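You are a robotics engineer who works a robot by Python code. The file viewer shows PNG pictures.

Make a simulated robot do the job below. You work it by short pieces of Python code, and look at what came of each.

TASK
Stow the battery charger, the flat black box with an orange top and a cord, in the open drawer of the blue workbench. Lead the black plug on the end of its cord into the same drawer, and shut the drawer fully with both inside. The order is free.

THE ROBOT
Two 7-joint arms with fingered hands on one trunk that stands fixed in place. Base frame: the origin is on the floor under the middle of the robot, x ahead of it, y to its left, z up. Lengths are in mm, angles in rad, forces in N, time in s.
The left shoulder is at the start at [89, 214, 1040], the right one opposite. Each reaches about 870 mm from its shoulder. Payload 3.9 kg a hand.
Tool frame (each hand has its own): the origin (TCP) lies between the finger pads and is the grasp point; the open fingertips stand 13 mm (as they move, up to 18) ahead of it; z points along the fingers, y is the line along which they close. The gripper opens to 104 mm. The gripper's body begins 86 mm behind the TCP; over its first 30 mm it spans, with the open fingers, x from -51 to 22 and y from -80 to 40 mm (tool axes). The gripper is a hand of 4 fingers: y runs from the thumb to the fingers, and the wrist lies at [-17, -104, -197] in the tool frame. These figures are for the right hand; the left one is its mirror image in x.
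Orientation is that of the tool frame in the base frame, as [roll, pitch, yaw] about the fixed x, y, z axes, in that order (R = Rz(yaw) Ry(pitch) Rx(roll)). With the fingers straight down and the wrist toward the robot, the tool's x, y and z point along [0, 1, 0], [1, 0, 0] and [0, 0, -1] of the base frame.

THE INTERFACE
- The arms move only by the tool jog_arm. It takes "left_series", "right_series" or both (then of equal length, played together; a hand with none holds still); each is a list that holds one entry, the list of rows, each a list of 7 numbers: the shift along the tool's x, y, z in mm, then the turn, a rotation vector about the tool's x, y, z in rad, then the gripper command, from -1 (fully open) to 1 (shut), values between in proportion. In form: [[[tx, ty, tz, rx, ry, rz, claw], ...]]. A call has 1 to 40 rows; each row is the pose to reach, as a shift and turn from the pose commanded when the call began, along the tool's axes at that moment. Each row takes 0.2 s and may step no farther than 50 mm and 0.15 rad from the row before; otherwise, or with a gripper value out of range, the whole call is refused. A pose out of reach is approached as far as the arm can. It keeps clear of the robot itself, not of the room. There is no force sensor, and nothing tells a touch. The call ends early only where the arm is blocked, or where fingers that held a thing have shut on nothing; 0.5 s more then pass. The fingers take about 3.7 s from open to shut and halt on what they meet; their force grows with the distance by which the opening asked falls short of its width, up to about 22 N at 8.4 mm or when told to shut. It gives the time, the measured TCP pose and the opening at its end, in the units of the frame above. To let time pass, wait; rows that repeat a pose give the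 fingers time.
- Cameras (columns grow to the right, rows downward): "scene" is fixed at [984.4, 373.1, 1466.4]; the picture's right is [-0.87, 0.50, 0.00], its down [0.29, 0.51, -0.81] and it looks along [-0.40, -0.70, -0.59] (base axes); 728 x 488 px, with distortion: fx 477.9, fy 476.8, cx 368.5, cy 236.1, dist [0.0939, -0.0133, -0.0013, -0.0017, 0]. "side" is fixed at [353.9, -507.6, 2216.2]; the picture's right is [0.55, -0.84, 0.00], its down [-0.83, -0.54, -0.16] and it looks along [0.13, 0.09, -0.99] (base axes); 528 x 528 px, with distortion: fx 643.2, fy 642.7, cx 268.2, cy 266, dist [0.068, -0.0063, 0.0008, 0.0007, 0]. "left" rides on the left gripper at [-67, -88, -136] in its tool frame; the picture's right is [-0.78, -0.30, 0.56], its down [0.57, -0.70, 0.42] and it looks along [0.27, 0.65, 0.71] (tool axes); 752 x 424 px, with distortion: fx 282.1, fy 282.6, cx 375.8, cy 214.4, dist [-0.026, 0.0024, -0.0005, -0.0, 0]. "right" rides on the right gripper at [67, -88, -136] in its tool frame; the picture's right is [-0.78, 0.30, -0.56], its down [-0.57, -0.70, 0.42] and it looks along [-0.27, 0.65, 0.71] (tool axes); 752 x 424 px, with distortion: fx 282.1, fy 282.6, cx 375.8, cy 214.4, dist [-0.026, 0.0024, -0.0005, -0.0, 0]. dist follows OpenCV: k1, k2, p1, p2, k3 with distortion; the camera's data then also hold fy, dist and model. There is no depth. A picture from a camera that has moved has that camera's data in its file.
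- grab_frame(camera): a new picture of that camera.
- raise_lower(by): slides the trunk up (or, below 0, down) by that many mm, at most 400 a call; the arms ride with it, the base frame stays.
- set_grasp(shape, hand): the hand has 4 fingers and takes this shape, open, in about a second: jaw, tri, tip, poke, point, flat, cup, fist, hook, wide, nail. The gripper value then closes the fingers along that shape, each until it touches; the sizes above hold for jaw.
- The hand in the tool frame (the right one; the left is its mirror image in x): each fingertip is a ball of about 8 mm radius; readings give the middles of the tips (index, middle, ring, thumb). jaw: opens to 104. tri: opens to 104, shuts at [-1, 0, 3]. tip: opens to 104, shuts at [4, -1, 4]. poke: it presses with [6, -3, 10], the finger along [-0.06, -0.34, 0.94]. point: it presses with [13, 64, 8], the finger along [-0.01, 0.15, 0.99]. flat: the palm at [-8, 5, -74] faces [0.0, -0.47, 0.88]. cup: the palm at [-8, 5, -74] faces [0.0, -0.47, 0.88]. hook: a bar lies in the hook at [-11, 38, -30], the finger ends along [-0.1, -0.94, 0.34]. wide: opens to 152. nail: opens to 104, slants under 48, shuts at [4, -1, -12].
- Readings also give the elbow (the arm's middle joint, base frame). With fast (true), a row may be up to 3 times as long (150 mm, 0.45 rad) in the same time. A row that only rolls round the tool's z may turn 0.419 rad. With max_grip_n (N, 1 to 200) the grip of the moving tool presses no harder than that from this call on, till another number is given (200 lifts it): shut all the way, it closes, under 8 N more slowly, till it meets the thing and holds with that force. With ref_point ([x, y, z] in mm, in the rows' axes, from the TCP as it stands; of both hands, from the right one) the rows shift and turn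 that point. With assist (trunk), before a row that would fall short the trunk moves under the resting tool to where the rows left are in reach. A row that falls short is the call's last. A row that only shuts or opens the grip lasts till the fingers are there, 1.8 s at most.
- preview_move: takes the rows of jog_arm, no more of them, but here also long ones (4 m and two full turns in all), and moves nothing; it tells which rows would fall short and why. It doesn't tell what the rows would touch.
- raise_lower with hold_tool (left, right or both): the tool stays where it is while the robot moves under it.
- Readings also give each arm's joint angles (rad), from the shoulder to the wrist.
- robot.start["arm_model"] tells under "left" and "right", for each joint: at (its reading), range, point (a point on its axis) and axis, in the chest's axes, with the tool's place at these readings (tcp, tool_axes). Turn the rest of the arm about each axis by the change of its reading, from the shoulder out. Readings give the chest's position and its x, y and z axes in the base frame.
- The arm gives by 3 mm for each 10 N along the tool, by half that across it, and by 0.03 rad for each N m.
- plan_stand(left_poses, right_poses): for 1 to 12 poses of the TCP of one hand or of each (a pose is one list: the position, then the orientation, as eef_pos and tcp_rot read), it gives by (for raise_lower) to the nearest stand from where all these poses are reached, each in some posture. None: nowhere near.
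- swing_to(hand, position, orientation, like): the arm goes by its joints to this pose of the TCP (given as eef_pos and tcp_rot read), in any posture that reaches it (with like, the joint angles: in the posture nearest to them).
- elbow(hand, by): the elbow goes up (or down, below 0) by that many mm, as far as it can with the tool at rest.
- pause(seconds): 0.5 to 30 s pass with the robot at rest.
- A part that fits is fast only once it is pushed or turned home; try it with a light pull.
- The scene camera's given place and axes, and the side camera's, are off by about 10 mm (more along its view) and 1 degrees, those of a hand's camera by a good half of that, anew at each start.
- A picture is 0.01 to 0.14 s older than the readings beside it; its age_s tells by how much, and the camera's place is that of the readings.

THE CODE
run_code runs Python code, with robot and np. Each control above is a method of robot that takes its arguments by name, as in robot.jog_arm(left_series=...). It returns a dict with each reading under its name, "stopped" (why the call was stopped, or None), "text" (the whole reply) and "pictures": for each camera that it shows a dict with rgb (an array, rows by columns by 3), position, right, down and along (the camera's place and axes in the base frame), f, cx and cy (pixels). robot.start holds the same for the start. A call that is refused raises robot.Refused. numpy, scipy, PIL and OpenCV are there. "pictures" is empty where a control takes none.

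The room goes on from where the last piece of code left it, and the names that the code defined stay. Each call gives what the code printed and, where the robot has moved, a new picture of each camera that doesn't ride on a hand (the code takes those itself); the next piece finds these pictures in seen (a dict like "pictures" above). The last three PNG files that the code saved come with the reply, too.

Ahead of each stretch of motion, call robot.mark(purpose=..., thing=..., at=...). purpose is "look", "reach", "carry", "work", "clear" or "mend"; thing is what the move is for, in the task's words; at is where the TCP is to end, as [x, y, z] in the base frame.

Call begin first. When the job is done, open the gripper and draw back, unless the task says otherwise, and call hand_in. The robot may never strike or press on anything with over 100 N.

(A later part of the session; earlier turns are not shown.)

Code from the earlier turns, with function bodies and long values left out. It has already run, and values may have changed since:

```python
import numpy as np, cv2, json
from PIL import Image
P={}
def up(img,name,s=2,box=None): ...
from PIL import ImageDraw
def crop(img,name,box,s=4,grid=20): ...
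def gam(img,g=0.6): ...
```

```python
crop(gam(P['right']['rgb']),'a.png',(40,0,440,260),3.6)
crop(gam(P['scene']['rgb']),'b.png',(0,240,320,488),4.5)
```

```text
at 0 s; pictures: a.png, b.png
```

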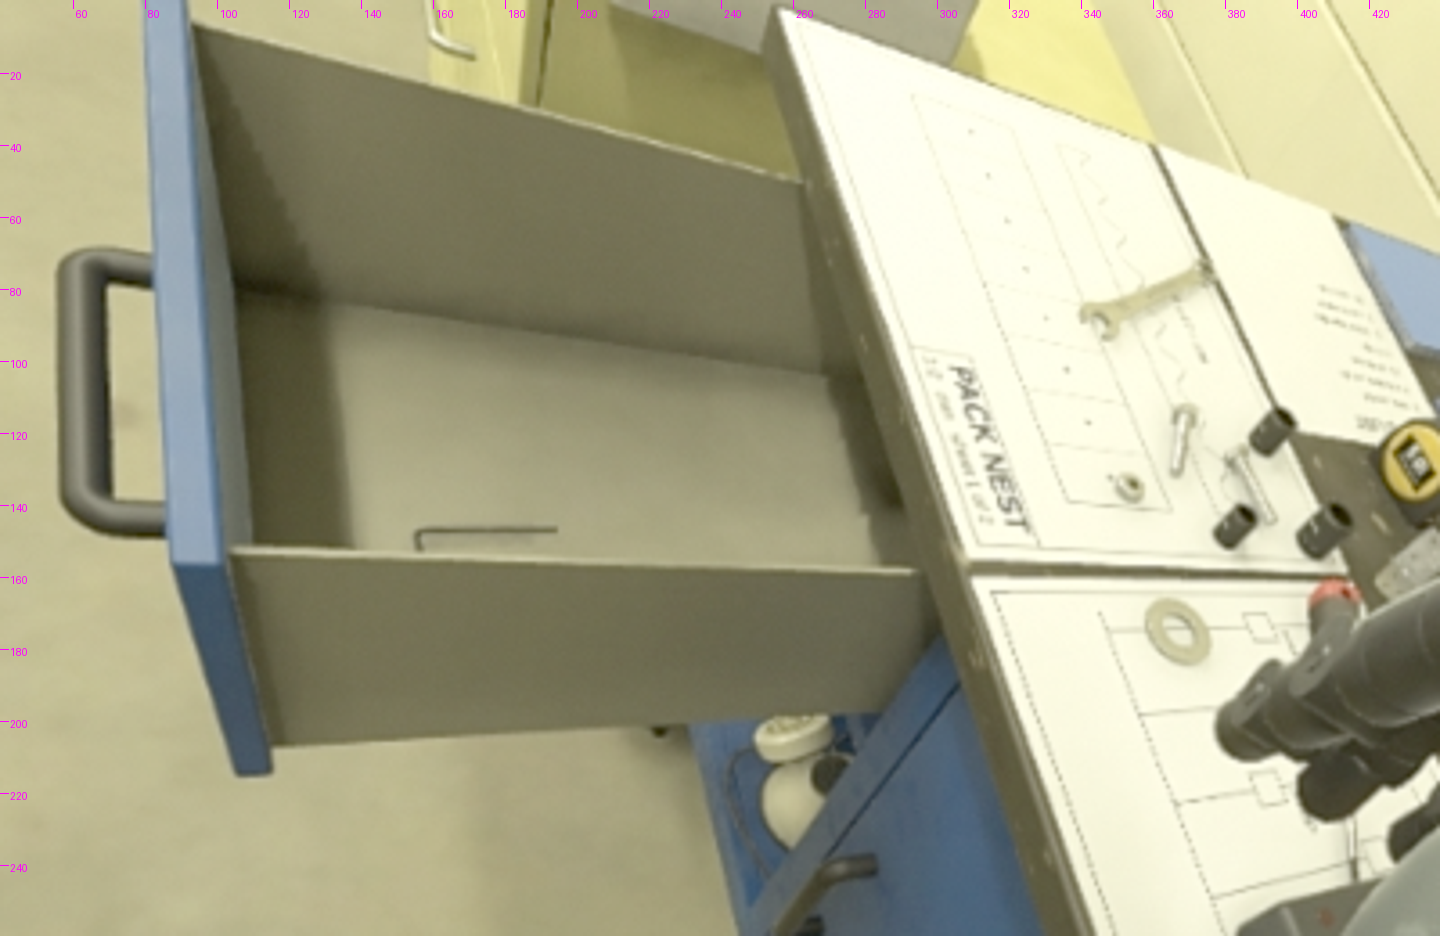

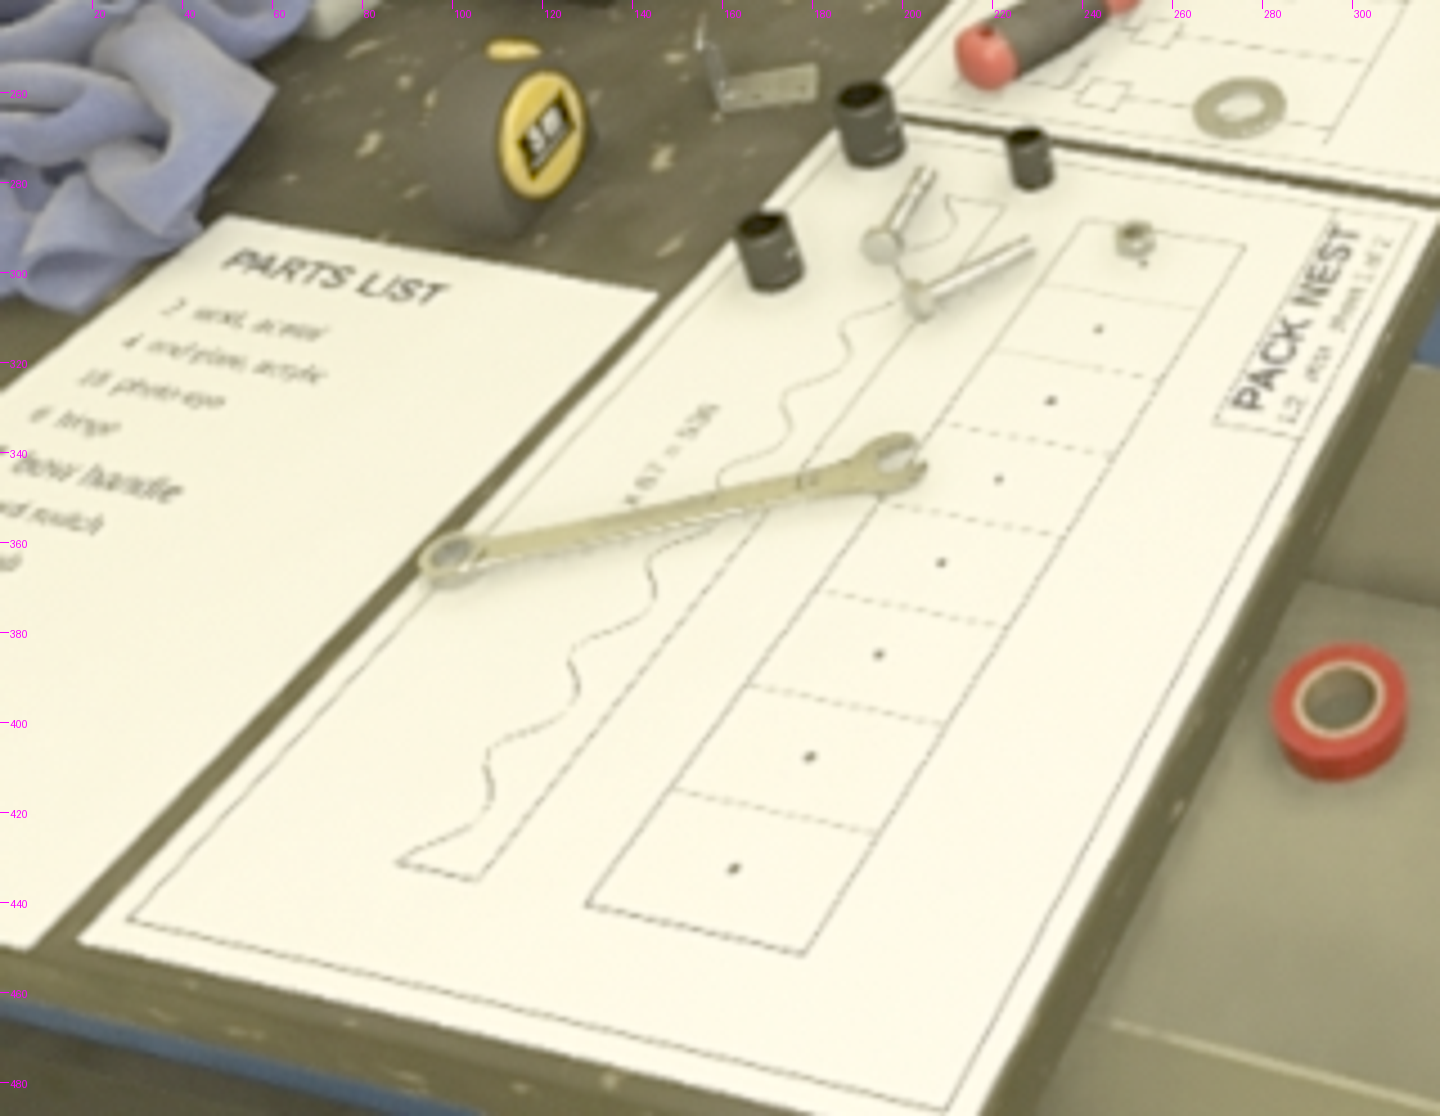

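```python
from scipy.spatial.transform import Rotation as Rot
from scipy.optimize import least_squares
np.set_printoptions(precision=1,suppress=True,linewidth=160)
def cv(box,s): return lambda x,y:(box[0]+x/s-.5, box[1]+y/s-.5)
sA=cv((100,0),4.5); sB=cv((300,240),7)
cA=cv((180,240),4.5); cB=cv((0,240),4.5); cC=cv((240,140),8)
lA=cv((360,0),3.5); rA=cv((40,0),3.6); rB=cv((340,230),6)
obs={
'dot1':dict(side=sA(871,126),scene=cB(734,869),left=lA(235,448),right=rA(970,131)),
'dot3':dict(side=sA(906,279),scene=cB(879,655),left=lA(355,435),right=rA(1007,221)),
'dot5':dict(side=sA(942,433),scene=cB(999,479),left=lA(498,419),right=rA(1046,318)),
'dot7':dict(side=sA(979,589),scene=cB(1099,329),left=lA(671,401),right=rA(1088,423)),
's1_fl':dict(side=sA(623,55),left=lA(103,601),right=rA(778,6)),
's1_fr':dict(side=sA(799,838),scene=cA(640,211),left=lA(922,595),right=rA(968,560)),
's2_fl':dict(side=sA(801,856),scene=cA(645,199),left=lA(956,601),right=rA(972,576)),
's1_bl':dict(scene=cB(77,940),left=lA(228,261),right=rA(1149,146)),
'washer':dict(side=sA(1055,873),scene=cA(429,107),left=lA(1093,346),right=rA(1178,631)),
's2_fr':dict(side=sB(155,958),scene=cC(1050,369),right=rB(343,1046)),
's2_br':dict(side=sB(1099,743),scene=cC(243,276),right=rB(924,586)),
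'pl_fr':dict(side=sA(1339,469),scene=cB(659,294),right=rA(1294,432)),
'led':dict(side=sB(324,244),scene=cC(584,517),right=rB(410,150)),
'key1':dict(side=sA(496,703),scene=cA(829,932),left=lA(516,966),right=rA(558,529)),
'key2':dict(side=sA(516,764),scene=cA(842,849),left=lA(582,973)),
'key3':dict(side=sA(537,825),scene=cA(854,771),left=lA(652,981)),
'key1s':dict(side=sA(384,778),scene=cA(1009,902),left=lA(546,1092)),
'key2s':dict(side=sA(391,850),scene=cA(1036,817),left=lA(620,1122)),
'tape':dict(scene=cA(529,698),left=lA(674,738)),
'fr_out_r':dict(side=sA(217,936),scene=cA(1287,453),left=lA(750,1349),right=rA(173,564)),
'fr_in_r':dict(side=sA(238,932),scene=cA(1252,448),left=lA(755,1310),right=rA(222,564)),
'wall_r_f':dict(side=sA(245,908),scene=cA(1243,490),right=rA(230,550)),
'fr_bot_r_in':dict(side=sA(295,1009),right=rA(272,773)),
'or1':dict(side=sB(356,319),scene=cC(606,455)),
'or2':dict(side=sB(673,254),scene=cC(305,411)),
'or3':dict(side=sB(720,449),scene=cC(375,322)),
'or4':dict(side=sB(404,519),scene=cC(668,359)),
}
def camR(p): 
    R=np.array([p['right'],p['down'],p['along']]); u,_,vt=np.linalg.svd(R); return u@vt
def K(p): return np.array([[p['f'],0,p['cx']],[0,p['fy'],p['cy']],[0,0,1]])
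def proj(p,X):
    X=np.atleast_2d(X).astype(float); c=(X-p['position'])@camR(p).T
    x=c[:,0]/c[:,2]; y=c[:,1]/c[:,2]; k1,k2,p1,p2,k3=p['dist']; r2=x*x+y*y
    f=1+k1*r2+k2*r2**2+k3*r2**3
    xd=x*f+2*p1*x*y+p2*(r2+2*x*x); yd=y*f+p1*(r2+2*y*y)+2*p2*x*y
    return np.c_[p['f']*xd+p['cx'],p['fy']*yd+p['cy']]
def ray(p,uv):
    n=cv2.undistortPoints(np.array([[uv]],float),K(p),np.array(p['dist']))[0,0]
    d=camR(p).T@np.array([n[0],n[1],1]); return np.array(p['position'],float),d/np.linalg.norm(d)
def tri(rs):
    A=sum(np.eye(3)-np.outer(d,d) for o,d in rs); b=sum((np.eye(3)-np.outer(d,d))@o for o,d in rs)
    return np.linalg.solve(A,b)
def onz(p,uv,z):
    o,d=ray(p,uv); return o+d*(z-o[2])/d[2]
def adj(p,v):
    # correction in camera frame
    q=dict(p); R=camR(p); R2=Rot.from_rotvec(v[3:]).as_matrix()@R
    q['position']=np.array(p['position'])+R.T@v[:3]; q['right'],q['down'],q['along']=R2; return q
cams=['scene','side','left','right']; names=list(obs)
X0=np.array([tri([ray(P[c],uv) for c,uv in obs[n].items()]) for n in names])
flat=['dot1','dot3','dot5','dot7','s1_fl','s1_fr','s2_fl','s1_bl','s2_fr','s2_br','pl_fr']
def res(v):
    r=[]; X=v[25:].reshape(-1,3); Q={}
    for i,c in enumerate(cams):
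        w=v[6*i:6*i+6]; Q[c]=adj(P[c],w); k=1 if i<2 else .55
        r+=list(w[:3]/(np.array([6,6,10])*k))+list(w[3:]/(0.011*k))
    for j,n in enumerate(names):
        for c,uv in obs[n].items(): r+=list((proj(Q[c],X[j])[0]-uv)/0.5)
        if n in flat: r.append((X[j,2]-v[24])/0.5)
    return np.array(r)
sol=least_squares(res,np.r_[np.zeros(24),900,X0.ravel()],loss='soft_l1',x_scale='jac')
CORR={c:sol.x[6*i:6*i+6] for i,c in enumerate(cams)}
Q={c:adj(P[c],CORR[c]) for c in cams}
X=dict(zip(names,sol.x[25:].reshape(-1,3)))
for c in cams: print(c,CORR[c][:3],np.degrees(CORR[c][3:]))
print('table',sol.x[24])
for j,n in enumerate(names): print(n,X0[j],X[n],[round(float(np.linalg.norm(proj(Q[c],X[n])[0]-uv)),1) for c,uv in obs[n].items()])
```

```text
scene [-0.3 -3.5 -3. ] [-0.7  0.  -0.4]
side [ 2.4  1.7 -2.7] [ 0.4 -0.4  0.1]
left [2.  0.8 3.4] [ 0.8 -0.4  0.2]
right [-0.7 -2.1 -2.3] [-0.5 -0.1 -0.5]
table 824.6170432127043
dot1 [1042.6 -136.2  819. ] [1037.  -142.2  824.7] [0.1, 0.1, 0.3, 0.4]
dot3 [ 983.5 -196.5  818.4] [ 978.2 -202.1  824.7] [0.2, 0.2, 0.1, 0.1]
dot5 [ 924.3 -256.8  817.8] [ 919.4 -262.   824.6] [0.1, 0.1, 0.1, 0.1]
dot7 [ 864.8 -317.4  817.4] [ 860.4 -322.1  824.6] [0.0, 0.3, 0.2, 0.2]
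s1_fl [1011.8   -6.6  813.9] [998.7 -15.1 824.6] [0.1, 0.2, 0.1]
s1_fr [ 706.6 -311.8  817.1] [ 703.5 -316.7  824.7] [0.4, 1.4, 0.6, 0.2]
s2_fl [ 699.4 -318.3  816. ] [ 695.3 -322.9  824.5] [0.1, 0.4, 0.3, 0.5]
s1_bl [1219.3 -225.1  814.7] [1210.  -224.4  824.6] [0.1, 0.4, 0.4]
washer [ 759.4 -428.4  819.8] [ 756.  -433.1  826.7] [0.4, 0.2, 0.5, 0.5]
s2_fr [ 405.4 -619.4  816.2] [ 403.7 -626.5  824.6] [0.1, 0.1, 0.1]
s2_br [ 620.  -823.8  814.5] [ 618.1 -831.8  824.6] [0.2, 0.1, 0.3]
pl_fr [1017.1 -433.6  811.5] [1012.5 -440.3  824.5] [0.3, 0.3, 0.8]
led [ 612.4 -544.8  858.1] [ 609.8 -551.2  868.9] [0.1, 0.1, 0.0]
key1 [736.1 -86.4 583.5] [730.9 -94.1 596.1] [0.2, 0.1, 0.0, 0.1]
key2 [ 712.6 -112.9  598. ] [ 706.9 -124.7  596.1] [0.2, 0.1, 0.1]
key3 [ 688.7 -143.2  598.1] [ 683. -155.  597.] [0.1, 0.1, 0.1]
key1s [662.9 -54.4 598.4] [656.8 -66.2 596.7] [0.2, 0.0, 0.2]
key2s [630.  -81.4 598.2] [624.  -93.1 597.6] [0.2, 0.2, 0.3]
tape [ 807.3 -252.7  603.2] [ 799.8 -256.4  612.5] [0.1, 0.1]
fr_out_r [509.8 -82.  760. ] [506.9 -89.8 772.1] [0.7, 0.3, 0.1, 0.1]
fr_in_r [519.7 -91.3 760. ] [516.9 -99.1 772. ] [0.7, 0.2, 0.2, 0.1]
wall_r_f [530.8 -80.2 748.2] [528.6 -90.1 760.8] [0.5, 0.2, 0.1]
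fr_bot_r_in [536. -58. 480.] [517.3 -97.7 586.2] [0.1, 0.1]
or1 [ 599.4 -555.6  863.7] [ 593.9 -570.9  875.8] [0.2, 0.3]
or2 [ 668.7 -624.9  863.7] [ 663.1 -639.9  877.1] [0.0, 0.0]
or3 [ 627.2 -668.2  862.2] [ 621.3 -682.6  876.7] [0.3, 0.5]
or4 [ 556.7 -600.2  862.8] [ 551.2 -615.   876. ] [0.0, 0.1]
at 0 s; pictures: none, as the robot has not moved
```

```python
ZT=824.6
e=X['s1_fl']-X['s2_fr']; e[2]=0; U=e/np.linalg.norm(e); W=np.array([U[1],-U[0],0]); Z=np.array([0,0,1.])
O=X['s1_fr'].copy(); O[2]=0
print(U*1000,W*1000,np.degrees(np.arctan2(U[1],U[0])))
def B(p): p=np.array(p,float)-O; return np.array([p@W,p@U,p[2]])   # w (into bench), u (left), z
def fromB(w,u,z): return O+w*W+u*U+z*Z
for n in names: print(n,B(X[n]))
print('charger top corners')
for q in [(247,213),(706,120),(798,497),(335,598)]: print(B(onz(Q['side'],sB(*q),864)))
print('edges')
for q in [(480,162),(752,310),(560,550),(290,410),(274,410)]: print(B(onz(Q['side'],sB(*q),865)),B(onz(Q['side'],sB(*q),827)))
print('bottom scene');
for q in [(215,600),(430,629),(650,658),(710,570),(768,470)]: print(B(onz(Q['scene'],cC(*q),826)))
print('screwdriver tip',B(onz(Q['side'],sB(524,152),827)),B(onz(Q['scene'],cC(350,628),827)))
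print('cord')
cord=[(546,566),(548,630),(580,700),(650,770),(700,805),(750,880),(790,950),(770,1010),(650,1085),(570,1155),(470,1183),(418,1160),(435,1090),(470,1020),(505,900),(516,810)]
C=np.array([B(onz(Q['side'],sB(*q),828)) for q in cord]); print(C, np.linalg.norm(np.diff(C,axis=0),axis=1).sum())
print('plug')
pl={'a':dict(side=sB(472,965),scene=cC(828,208),right=rB(708,955)),'b':dict(side=sB(568,947),scene=cC(740,203),right=rB(772,903)),'c':dict(side=sB(597,1070),scene=cC(768,157),right=rB(828,1040)),'d':dict(side=sB(503,1093),scene=cC(852,161),right=rB(764,1100))}
for n,o in pl.items(): x=tri([ray(Q[c],uv) for c,uv in o.items()]); print(n,x,B(x))
print('drawer')
for q in [(220,338),(650,252),(245,908),(775,807)]: print(B(onz(Q['side'],sA(*q),761)))
for q in [(192,22),(803,183),(230,550),(918,571)]: print(B(onz(Q['right'],rA(*q),761)))
for q in [(200,482),(680,385)]: print(B(onz(Q['side'],sA(*q),594)))
for q in [(495,578),(1205,727)]: print(B(onz(Q['scene'],cA(*q),594)))
for q in [(69,1076),(76,1055)]: print(B(onz(Q['left'],lA(*q),772)))
h={'l':dict(side=sA(105,583),left=lA(270,1222),right=rA(82,268),scene=cA(1303,1112)),'r':dict(side=sA(152,842),left=lA(540,1335),right=rA(87,516),scene=cA(1328,760))}
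for n,o in h.items(): x=tri([ray(Q[c],uv) for c,uv in o.items()]); print('handle',n,x,B(x))
print('robot',B([0,0,0]),'Lsh',B([89,214,1040]),'Rsh',B([89,-214,1040]),B(robot.start['left_eef_pos']),B(robot.start['right_eef_pos']))
```

```text
[697.4 716.7   0. ] [ 716.7 -697.4    0. ] 45.77983052440192
dot1 [117.3 357.6 824.7]
dot3 [116.9 273.7 824.7]
dot5 [116.5 189.7 824.6]
dot7 [116.1 105.5 824.6]
s1_fl [  1.2 422.1 824.6]
s1_fr [  0.    0.  824.7]
s2_fl [ -1.6 -10.2 824.5]
s1_bl [298.5 419.4 824.6]
washer [118.7 -46.8 826.7]
s2_fr [   1.2 -431.1  824.6]
s2_br [ 298.  -428.7  824.6]
pl_fr [307.6 126.9 824.5]
led [  96.4 -233.4  868.9]
key1 [-135.7  178.6  596.1]
key2 [-131.5  140.   596.1]
key3 [-127.5  101.6  597. ]
key1s [-208.2  147.   596.7]
key2s [-213.   104.8  597.6]
tape [ 26.9 110.4 612.5]
fr_out_r [-299.2   25.5  772.1]
fr_in_r [-285.5   25.8  772. ]
wall_r_f [-283.4   40.4  760.8]
fr_bot_r_in [-286.2   27.1  586.2]
or1 [  98.7 -258.6  875.8]
or2 [ 196.4 -259.8  877.1]
or3 [ 196.2 -319.5  876.7]
or4 [  98.8 -320.   876. ]
charger top corners
[  76.3 -218.7  864. ]
[ 219.3 -220.7  864. ]
[ 217.7 -338.1  864. ]
[  75. -338.  864.]
edges
[ 149.  -218.7  865. ] [ 156.4 -214.1  827. ]
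[ 218.2 -280.4  865. ] [ 227.6 -277.5  827. ]
[ 144.  -338.4  865. ] [ 151.3 -337.2  827. ]
[  74.9 -280.2  865. ] [  80.2 -277.3  827. ]
[  70.2 -279.1  865. ] [  75.4 -276.2  827. ]
bottom scene
[ 217.9 -224.7  826. ]
[ 147.1 -225.   826. ]
[  76.  -225.7  826. ]
[  73.9 -278.1  826. ]
[  74.6 -341.6  826. ]
screwdriver tip [ 170.5 -214.   827. ] [ 170.4 -218.3  827. ]
cord
[[ 145.7 -341.1  828. ]
 [ 141.6 -360.3  828. ]
 [ 145.9 -383.1  828. ]
 [ 161.5 -408.2  828. ]
 [ 173.7 -421.7  828. ]
 [ 182.9 -446.7  828. ]
 [ 189.4 -469.5  828. ]
 [ 179.  -485.5  828. ]
 [ 138.1 -499.4  828. ]
 [ 109.5 -514.3  828. ]
 [  78.1 -515.9  828. ]
 [  64.5 -506.1  828. ]
 [  74.4 -487.2  828. ]
 [  89.8 -469.3  828. ]
 [ 108.8 -436.8  828. ]
 [ 118.7 -411.3  828. ]] 393.718135981609
plug
a [ 450.8 -701.2  866.1] [  87.  -451.8  866.1]
b [ 472.2 -723.5  864.2] [ 117.8 -452.9  864.2]
c [ 447.4 -749.2  864.1] [ 118.  -488.6  864.1]
d [ 425.9 -728.2  865.1] [  88.  -488.5  865.1]
drawer
[-235.5  347.7  761. ]
[ -2.8 347.3 761. ]
[-282.4   40.8  761. ]
[ -3.6  35.4 761. ]
[-280.3  349.4  761. ]
[ 16.5 345.9 761. ]
[-283.5   40.1  761. ]
[  7.6  37.  761. ]
[-277.8  346.7  594. ]
[  9.9 346.3 594. ]
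[ 76.4  35.3 594. ]
[-281.1   36.6  594. ]
[-293.7  363.8  772. ]
[-281.   363.8  772. ]
handle l [644.7  98.  687.2] [-331.4  256.2  687.2]
handle r [541.5  -6.6 687.2] [-332.4  109.3  687.2]
robot [-725.1 -263.7    0. ] Lsh [-810.6  -48.2 1040. ] Rsh [-512.1 -355.  1040. ] [-263.6  121.7 1146.1] [-146.2 -272.1 1076. ]
at 0 s; pictures: none, as the robot has not moved
```

```python
def Rof(rpy): return Rot.from_euler('xyz',rpy).as_matrix()
def rpy(R): return Rot.from_matrix(R).as_euler('xyz')
def Rgrip(tilt,yaw=0,pitch=0):
    R0=np.c_[-W,U,-Z]
    # tilt>0: fingers point toward +W
    return Rot.from_rotvec(Z*np.radians(yaw)).as_matrix()@Rot.from_rotvec(-U*np.radians(tilt)).as_matrix()@R0@Rot.from_rotvec([np.radians(pitch),0,0]).as_matrix()
print(Rgrip(15)[:,2]@W, np.linalg.det(Rgrip(15)))
S=robot.start
cmd={h:(np.array(S[h+'_eef_pos'],float),Rof(S[h+'_tcp_rot'])) for h in ['left','right']}
def rows(h,poses,claw):
    p0,R0=cmd[h]; out=[]
    cl=np.broadcast_to(claw,(len(poses),))
    for (p,R),c in zip(poses,cl):
        out.append([float(x) for x in np.r_[R0.T@(p-p0),Rot.from_matrix(R0.T@R).as_rotvec(),c]])
    return out
for t in [0,8,12,16,20]:
    R=Rgrip(t); g=fromB(143,-280,845)
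    r=robot.preview_move(right_series=[rows('right',[(g+Z*100-W*20,R),(g,R)],-1)])
    print(t,r['text'])
    for nm,p in [('grasp',g),('high',fromB(105,-380,1380)),('over',fromB(-80,190,1380)),('place',fromB(-130,246,615))]:
        print('   ',nm,robot.plan_stand(right_poses=[list(map(float,np.r_[p,rpy(R)]))])['text'])
```

```text
0.25881904510252063 0.9999999999999993
0 right hand would fall short: row 1, 2 (row 1: joint 4 at its end (1 is at the shoulder); short by 25.0 mm and 0.07 rad; no clear posture reaches the last pose from here; it does with the tool turned by [-0.367, -0.384, 0.0] rad about the base axes; with assist the robot looks for a place from which the rows are in reach)
right fingertips at the last pose, as now bent (base frame): [[644.0, -567.0, 842.0], [661.0, -582.0, 841.0], [678.0, -599.0, 845.0], [570.0, -660.0, 844.0]]
    grasp by: None
    high by: None
    over by: None
    place by: None
8 right hand would fall short: row 2 (row 2: joint 3 at its end (1 is at the shoulder); short by 12.0 mm and 0.0 rad; another posture of the arm reaches the last pose; with assist the robot looks for a place from which the rows are in reach)
right fingertips at the last pose, as now bent (base frame): [[644.0, -567.0, 840.0], [661.0, -582.0, 842.0], [677.0, -599.0, 850.0], [570.0, -660.0, 844.0]]
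    grasp by: None
    high by: None
    over by: None
    place by: None
12 every row is in reach
right fingertips at the last pose, as now bent (base frame): [[645.0, -567.0, 839.0], [662.0, -582.0, 843.0], [677.0, -599.0, 852.0], [570.0, -661.0, 844.0]]
    grasp by: None
    high by: None
    over by: None
    place by: None
16 every row is in reach
right fingertips at the last pose, as now bent (base frame): [[645.0, -568.0, 839.0], [662.0, -582.0, 844.0], [677.0, -598.0, 854.0], [570.0, -661.0, 844.0]]
    grasp by: None
    high by: 400.0
    over by: None
    place by: -200.0
20 every row is in reach
right fingertips at the last pose, as now bent (base frame): [[645.0, -568.0, 838.0], [662.0, -582.0, 845.0], [676.0, -598.0, 857.0], [570.0, -661.0, 844.0]]
    grasp by: 0.0
    high by: 400.0
    over by: 400.0
    place by: -200.0
at 0 s; pictures: scene, side
```

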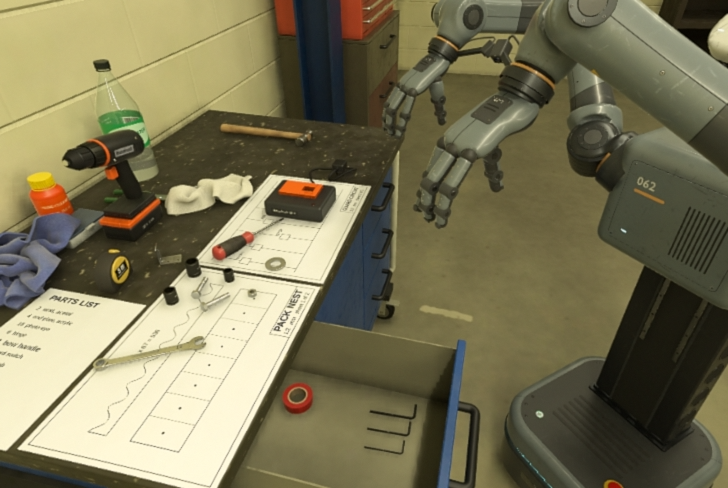

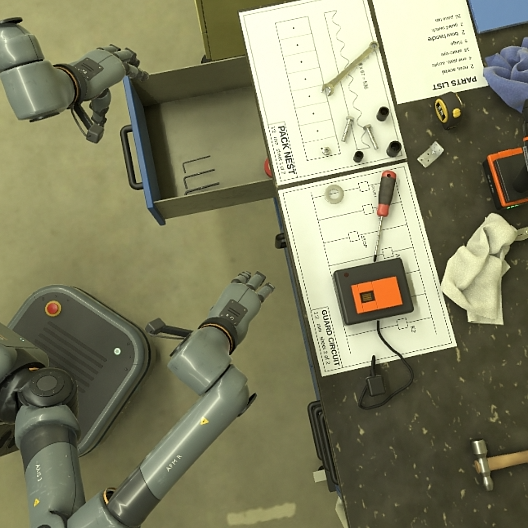

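```python
AM=robot.start['arm_model']
def fk(h,q,chest):
    m=AM[h]; R=np.eye(3); t=np.array(chest,float); fr=[]
    for i in range(7):
        a=np.array(m['axis'][i]); a=a/np.linalg.norm(a); p=np.array(m['point'][i])
        Ri=Rot.from_rotvec(a*(q[i]-m['at'][i])).as_matrix()
        t=t+R@(p-Ri@p); R=R@Ri; fr.append((R.copy(),t.copy()))
    pts=[fr[i][0]@np.array(m['point'][i])+fr[i][1] for i in range(7)]
    ax=[fr[i][0]@np.array(m['axis'][i]) for i in range(7)]
    return R@np.array(m['tcp'])+t, R@np.array(m['tool_axes']).T, pts, ax, fr
q0=np.array(S['right_joint angles']); ch0=np.array(S['chest position'])
p,R,pts,ax,fr=fk('right',q0,ch0); print(p,R,np.array(pts))
def draw(pic,box,s,name,P3=[],L3=[],g=0.8):
    im=Image.fromarray(gam(pic['rgb'],g)[box[1]:box[3],box[0]:box[2]]).resize((int((box[2]-box[0])*s),int((box[3]-box[1])*s)),Image.BICUBIC); d=ImageDraw.Draw(im)
    f=lambda x:(proj(pic,x)-box[:2]+.5)*s
    for x,r in P3:
        u=f(x)[0]; rr=max(2,r*pic['f']/((x-pic['position'])@pic['along'])*s); d.ellipse([u[0]-rr,u[1]-rr,u[0]+rr,u[1]+rr],outline=(255,0,255))
    for l in L3: d.line([tuple(u) for u in f(np.array(l))],fill=(0,255,255))
    im.save(name)
def armspheres(h,q,chest):
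    p,R,pts,ax,fr=fk(h,q,chest); w=pts[5]; e=pts[3]; fa=(w-e)/np.linalg.norm(w-e); s=-ax[5]
    out=[(w,46),(w+ax[6]*30,46),(w-ax[6]*20,46),(w+s*62,42),(w+s*60-fa*50,38),(w+s*52-fa*100,38),(w+s*40-fa*150,40),(w+s*27-fa*200,42),(w+s*12-fa*250,44),(e,55)]
    return out
sp=armspheres('right',q0,ch0)
draw(Q['side'],(40,250,320,528),4.5,'a.png',sp,[pts])
draw(Q['scene'],(360,0,728,240),3.8,'b.png',sp,[pts,fk('left',S['left_joint angles'],ch0)[2]])
```

```text
[ 410.8 -409.8 1075.5] [[ 0.  1. -0.]
 [ 1. -0.  0.]
 [ 0. -0. -1.]] [[  71.2 -153.1 1011.6]
 [  87.2 -220.3 1019. ]
 [  44.1 -274.1 1071.7]
 [ -30.7 -410.8 1204.3]
 [  70.2 -449.5 1237.5]
 [ 306.4 -426.6 1272.1]
 [ 339.5 -426.6 1228.2]]
at 0 s; pictures: a.png, b.png
```

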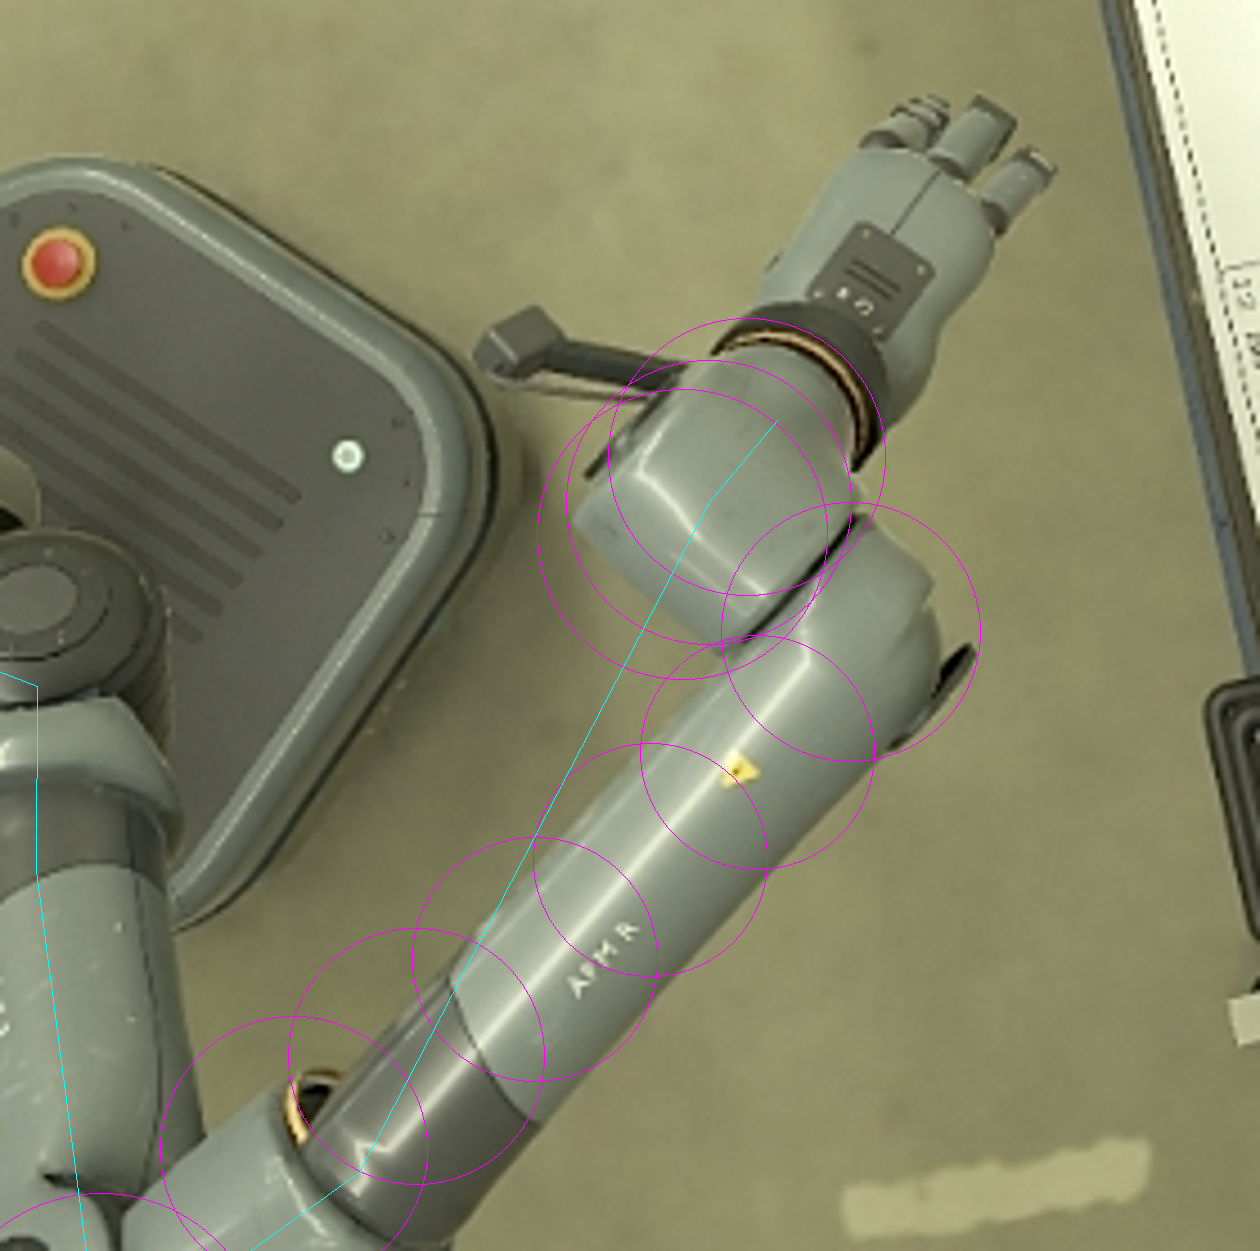

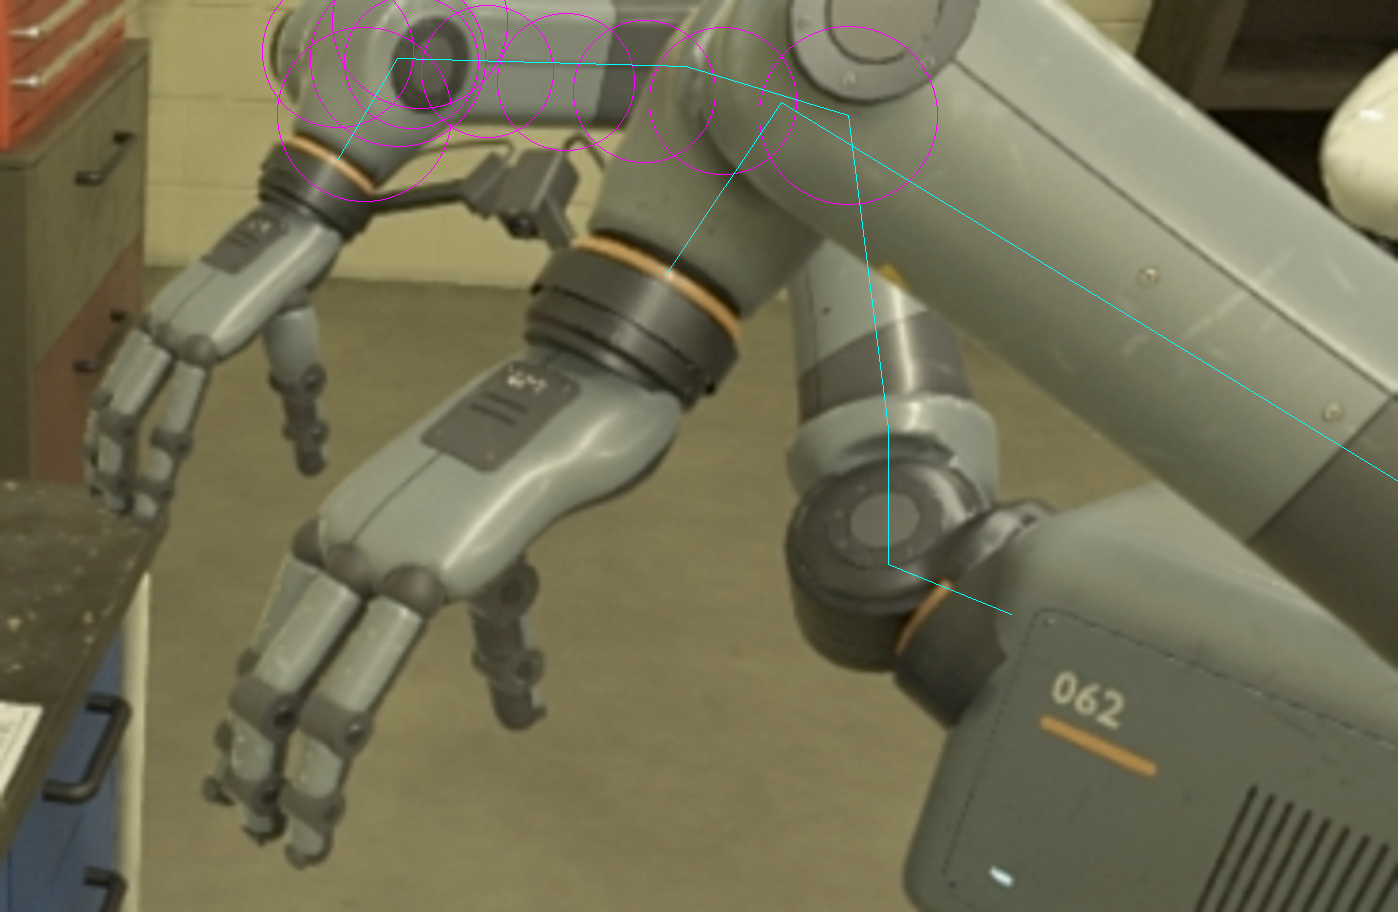

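```python
def armspheres(h,q,chest):
    p,R,pts,ax,fr=fk(h,q,chest); w=pts[5]; fa=ax[4]; s=-ax[5]
    out=[(w,46),(w+ax[6]*35,42),(w+ax[6]*70,40),(w-ax[6]*20,46),(w+s*62,42)]
    for d in range(25,280,25): out.append((w-fa*d+s*(60-d*0.2),34))
    out.append((pts[3],58)); out.append((p+R@np.array([70,-97,-146]),22))
    return out
boxes={'rwall':([-283,35,590],[130,40,761]),'lwall':([-283,346,590],[130,351,761]),'front':([-299,25,586],[-282,364,772]),'top':([-6,-1100,785],[700,430,825])}
def clear(sp):
    best={}
    for i,(x,r) in enumerate(sp):
        b=B(x)
        for n,(lo,hi) in boxes.items():
            d=np.linalg.norm(b-np.clip(b,lo,hi))-r
            if n not in best or d<best[n][0]: best[n]=(round(float(d)),i)
    return best
def ik(h,p,R,chest,qi,fix=None):
    rg=np.array(AM[h]['range'])
    def f(q):
        pp,RR,*_=fk(h,q,chest)
        r=np.r_[pp-p,200*Rot.from_matrix(R.T@RR).as_rotvec(),0.5*(q-qi)]
        if fix is not None: r=np.r_[r,30*(q[fix[0]]-fix[1])]
        return r
    s=least_squares(f,np.clip(qi,rg[:,0]+1e-3,rg[:,1]-1e-3),bounds=(rg[:,0],rg[:,1]),max_nfev=60)
    return s.x,np.linalg.norm(s.fun[:6])
np.set_printoptions(precision=2)
R=Rgrip(20)
qg,e=ik('right',fromB(143,-280,845),R,ch0,q0); print('grasp',qg,e,fk('right',qg,ch0)[2][3])
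for by in [-50,-100,-150]:
    ch=ch0+Z*by; q=qg.copy()
    for j3 in [-2.5,-2,-1.5,-1,-.5,0]:
        q,e=ik('right',fromB(-122,245,615),R,ch,q,(2,j3))
        print(by,q,round(e,1),fk('right',q,ch)[2][3].round(),clear(armspheres('right',q,ch)))
```

```text
grasp [ 0.88  1.47 -1.    0.71 -0.77  1.1   1.47] 0.008390126841249892 [ 201.39 -487.61 1023.69]
-50 [ 1.55  0.3  -2.5   0.58 -0.06  0.31  2.15] 0.0 [ 380. -207.  946.] {'rwall': (23, 4), 'lwall': (123, 2), 'front': (22, 17), 'top': (83, 4)}
-50 [ 1.41  0.33 -2.    0.43 -0.77  0.44  2.37] 0.0 [ 376. -217.  918.] {'rwall': (32, 6), 'lwall': (123, 2), 'front': (22, 17), 'top': (75, 4)}
-50 [ 1.31  0.32 -1.5   0.38 -1.32  0.54  2.43] 0.0 [ 372. -217.  900.] {'rwall': (30, 6), 'lwall': (123, 2), 'front': (22, 17), 'top': (73, 4)}
-50 [ 1.22  0.29 -1.    0.37 -1.82  0.63  2.43] 0.0 [ 367. -216.  885.] {'rwall': (24, 7), 'lwall': (123, 2), 'front': (22, 17), 'top': (73, 4)}
-50 [ 1.13  0.22 -0.5   0.41 -2.29  0.72  2.39] 0.0 [ 361. -213.  868.] {'rwall': (17, 7), 'lwall': (123, 2), 'front': (22, 17), 'top': (74, 4)}
-50 [ 1.06  0.11 -0.    0.48 -2.74  0.8   2.29] 0.0 [ 351. -201.  847.] {'rwall': (9, 7), 'lwall': (123, 2), 'front': (22, 17), 'top': (77, 4)}
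-100 [ 1.69  0.37 -2.5   0.72 -0.12  0.32  2.22] 0.0 [ 382. -214.  943.] {'rwall': (26, 4), 'lwall': (123, 2), 'front': (22, 17), 'top': (80, 4)}
-100 [ 1.53  0.43 -2.    0.59 -0.86  0.47  2.5 ] 0.0 [ 381. -234.  911.] {'rwall': (35, 6), 'lwall': (123, 2), 'front': (22, 17), 'top': (71, 4)}
-100 [ 1.39  0.44 -1.5   0.54 -1.4   0.61  2.57] 0.0 [ 378. -242.  882.] {'rwall': (30, 7), 'lwall': (123, 2), 'front': (22, 17), 'top': (69, 4)}
-100 [ 1.25  0.39 -1.    0.55 -1.88  0.73  2.56] 0.0 [ 371. -242.  854.] {'rwall': (20, 7), 'lwall': (123, 2), 'front': (22, 17), 'top': (70, 4)}
-100 [ 1.13  0.29 -0.5   0.58 -2.33  0.85  2.49] 0.0 [ 362. -232.  823.] {'rwall': (8, 8), 'lwall': (123, 2), 'front': (22, 17), 'top': (71, 4)}
-100 [ 1.04  0.13 -0.    0.65 -2.77  0.95  2.35] 0.0 [ 350. -207.  795.] {'rwall': (-5, 8), 'lwall': (123, 2), 'front': (16, 11), 'top': (75, 4)}
-150 [ 1.8   0.42 -2.5   0.8  -0.16  0.37  2.27] 0.0 [ 378. -219.  930.] {'rwall': (28, 4), 'lwall': (123, 2), 'front': (22, 17), 'top': (78, 4)}
-150 [ 1.63  0.5  -2.    0.67 -0.88  0.52  2.55] 0.0 [ 381. -244.  895.] {'rwall': (35, 6), 'lwall': (123, 2), 'front': (22, 17), 'top': (70, 4)}
-150 [ 1.47  0.51 -1.5   0.63 -1.42  0.67  2.63] 0.0 [ 379. -254.  861.] {'rwall': (26, 7), 'lwall': (123, 2), 'front': (22, 17), 'top': (68, 4)}
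-150 [ 1.31  0.46 -1.    0.64 -1.89  0.82  2.62] 0.0 [ 375. -255.  825.] {'rwall': (14, 8), 'lwall': (123, 2), 'front': (22, 17), 'top': (69, 4)}
-150 [ 1.17  0.34 -0.5   0.67 -2.33  0.96  2.54] 0.0 [ 367. -242.  788.] {'rwall': (-2, 8), 'lwall': (123, 2), 'front': (22, 17), 'top': (70, 4)}
-150 [ 1.08  0.15 -0.    0.74 -2.77  1.07  2.39] 0.0 [ 355. -210.  755.] {'rwall': (-16, 8), 'lwall': (123, 2), 'front': (15, 11), 'top': (74, 4)}
at 0 s; pictures: none, as the robot has not moved
```

```python
from scipy.spatial.transform import Slerp
from scipy.interpolate import CubicSpline, BSpline
def ease(n,ramp=3):
    v=np.minimum(1,np.minimum((np.arange(n)+.6)/ramp,(n-np.arange(n)-.4)/ramp)); s=np.cumsum(v); return s/s[-1]
def curve(pts,m=400):
    pts=np.array(pts,float); k=min(2,len(pts)-1); n=len(pts)
    t=np.r_[np.zeros(k),np.linspace(0,1,n-k+1),np.ones(k)]
    c=BSpline(t,pts,k)(np.linspace(0,1,m)); L=np.r_[0,np.cumsum(np.linalg.norm(np.diff(c,axis=0),axis=1))]
    return c,L
def path(h,via,R1=None,n=None,step=40,ramp=3,rot=(0,1)):
    p0,R0=cmd[h]; R1=R0 if R1 is None else R1
    c,L=curve([p0]+list(via)); ang=np.linalg.norm(Rot.from_matrix(R0.T@R1).as_rotvec())
    if n is None: n=int(np.ceil(max(L[-1]/step,ang/0.12/(rot[1]-rot[0]))+ramp-1)); n=max(n,1)
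    sl=Slerp([0,1],Rot.from_matrix([R0,R1]))
    return [(np.array([np.interp(s*L[-1],L,c[:,i]) for i in range(3)]),sl(np.clip((s-rot[0])/(rot[1]-rot[0]),0,1)).as_matrix()) for s in ease(n,ramp)]
last=S
def rep(r,hs=('right',)):
    global last; last=r
    print('t',r['t'],'stopped',r['stopped'],'chest',r['chest position'])
    for h in hs:
        p=np.array(r[h+'_eef_pos']); R=Rof(r[h+'_tcp_rot'])
        print(h,p,'bench',B(p),'err',p-cmd[h][0],np.degrees(Rot.from_matrix(cmd[h][1].T@R).as_rotvec()),'gap',r[h+'_finger_gap'],'q',r[h+'_joint angles'],'elbow',r[h+'_elbow'])
        print('  tips',r[h+'_fingertips'],'\n  bench',[B(p+R@np.array(t)).round().tolist() for t in r[h+'_fingertips']])
def go(right=None,left=None,rc=-1,lc=-1,**kw):
    a={}
    if right: a['right_series']=[rows('right',right,rc)]
    if left: a['left_series']=[rows('left',left,lc)]
    r=robot.jog_arm(**a,**kw)
    if right: cmd['right']=right[-1]
    if left: cmd['left']=left[-1]
    rep(r,[h for h,x in (('right',right),('left',left)) if x])
    if r['stopped'] or 'short' in r['text']: print(r['text'])
    return r
def pic(c):
    return adj(robot.grab_frame(camera=c)['pictures'][c],CORR[c])
RG=Rgrip(20)
pre=fromB(122,-280,925)
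pr=path('right',[fromB(60,-280,1030),pre],RG,n=14)
plft=path('left',[np.array([520,180,1140.]),np.array([400,380,1120.])],None,n=14)
print(robot.preview_move(right_series=[rows('right',pr,-1)],left_series=[rows('left',plft,-1)])['text'])
```

```text
every row is in reach
left fingertips at the last pose, as now bent (base frame): [[459.0, 368.0, 1118.0], [460.0, 391.0, 1117.0], [460.0, 415.0, 1121.0], [340.0, 380.0, 1120.0]]
right fingertips at the last pose, as now bent (base frame): [[630.0, -553.0, 918.0], [647.0, -568.0, 925.0], [661.0, -583.0, 937.0], [555.0, -646.0, 924.0]]
at 0 s; pictures: scene, side
```

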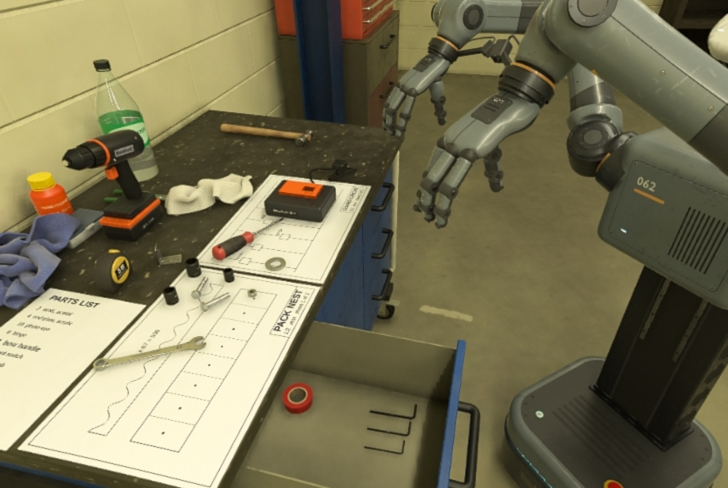

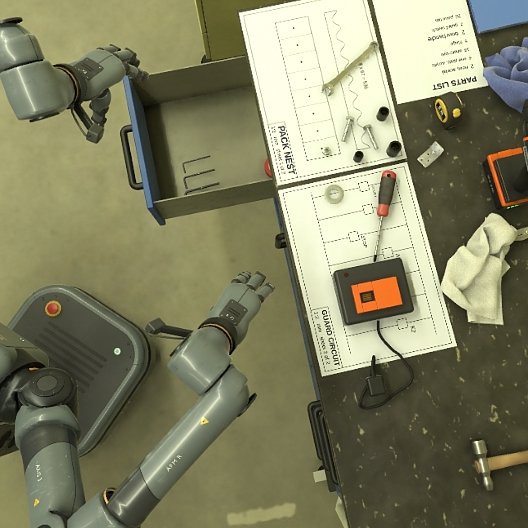

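```python
robot.mark(purpose='reach',thing='battery charger',at=[float(x) for x in fromB(143,-280,845)])
r=robot.set_grasp(shape='wide',hand='right'); rep(r)
r=go(right=pr,left=plft)
A={c:pic(c) for c in ['scene','side','right']}
def tips(r,h='right'):
    p=np.array(r[h+'_eef_pos']); R=Rof(r[h+'_tcp_rot']); return [(p+R@np.array(t),8) for t in r[h+'_fingertips']]
def boxl(w0,w1,u0,u1,z0,z1):
    return [[fromB(w,u,z) for w,u in [(w0,u0),(w1,u0),(w1,u1),(w0,u1),(w0,u0)]] for z in (z0,z1)]
cb=boxl(75,218,-339,-222,825,868)
draw(A['right'],(0,0,752,424),2,'a.png',tips(r),cb)
draw(A['scene'],(220,80,420,260),6,'b.png',tips(r),cb)
draw(A['side'],(280,210,470,430),6,'c.png',tips(r),cb)
```

```text
t 0.9 stopped None chest [1.2, 0.3, 1011.5]
right [ 409.  -409.8 1076. ] bench [-146.18 -272.12 1076.  ] err [0. 0. 0.] [0. 0. 0.] gap 149.4 q [0.897, 2.56, -0.798, 1.89, -0.705, 1.054, 2.955] elbow [-31.3, -412.4, 1205.5]
  tips [[15.4, 81.5, -12.9], [-10.6, 80.5, -11.1], [-36.1, 79.9, -12.5], [-0.5, -83.1, -12.7]] 
  bench [[-98.0, -204.0, 1089.0], [-81.0, -224.0, 1087.0], [-64.0, -242.0, 1089.0], [-205.0, -330.0, 1089.0]]
t 4.2 stopped None chest [1.2, 0.2, 1011.6]
right [ 596.9 -602.5  924.8] bench [ 122.88 -279.18  924.8 ] err [ 1.2  -0.02 -0.2 ] [-0.01 -0.17 -0.12] gap 152.2 q [0.913, 1.562, -0.843, 0.803, -0.93, 1.216, 1.621] elbow [186.3, -492.1, 1049.2]
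  tips [[15.3, 82.2, -14.9], [-10.7, 84.4, -13.5], [-37.5, 83.4, -17.1], [0.2, -83.7, -13.9]] 
  bench [[103.0, -197.0, 933.0], [128.0, -195.0, 941.0], [152.0, -196.0, 954.0], [118.0, -363.0, 938.0]]
left [ 400.8  379.5 1120.5] bench [-702.52  287.83 1120.5 ] err [ 0.8 -0.5  0.5] [ 0. -0.  0.] gap 103.9 q [1.478, 2.22, -0.904, 1.831, -1.114, 1.459, -3.004] elbow [16.1, 476.6, 1138.4]
  tips [[-12.2, 58.5, 3.1], [12.0, 59.4, 3.8], [35.5, 60.0, -0.5], [0.3, -60.1, 0.6]] 
  bench [[-652.0, 320.0, 1117.0], [-668.0, 338.0, 1117.0], [-684.0, 355.0, 1121.0], [-746.0, 246.0, 1120.0]]
at 4 s; pictures: scene, side, a.png, b.png, c.png
```

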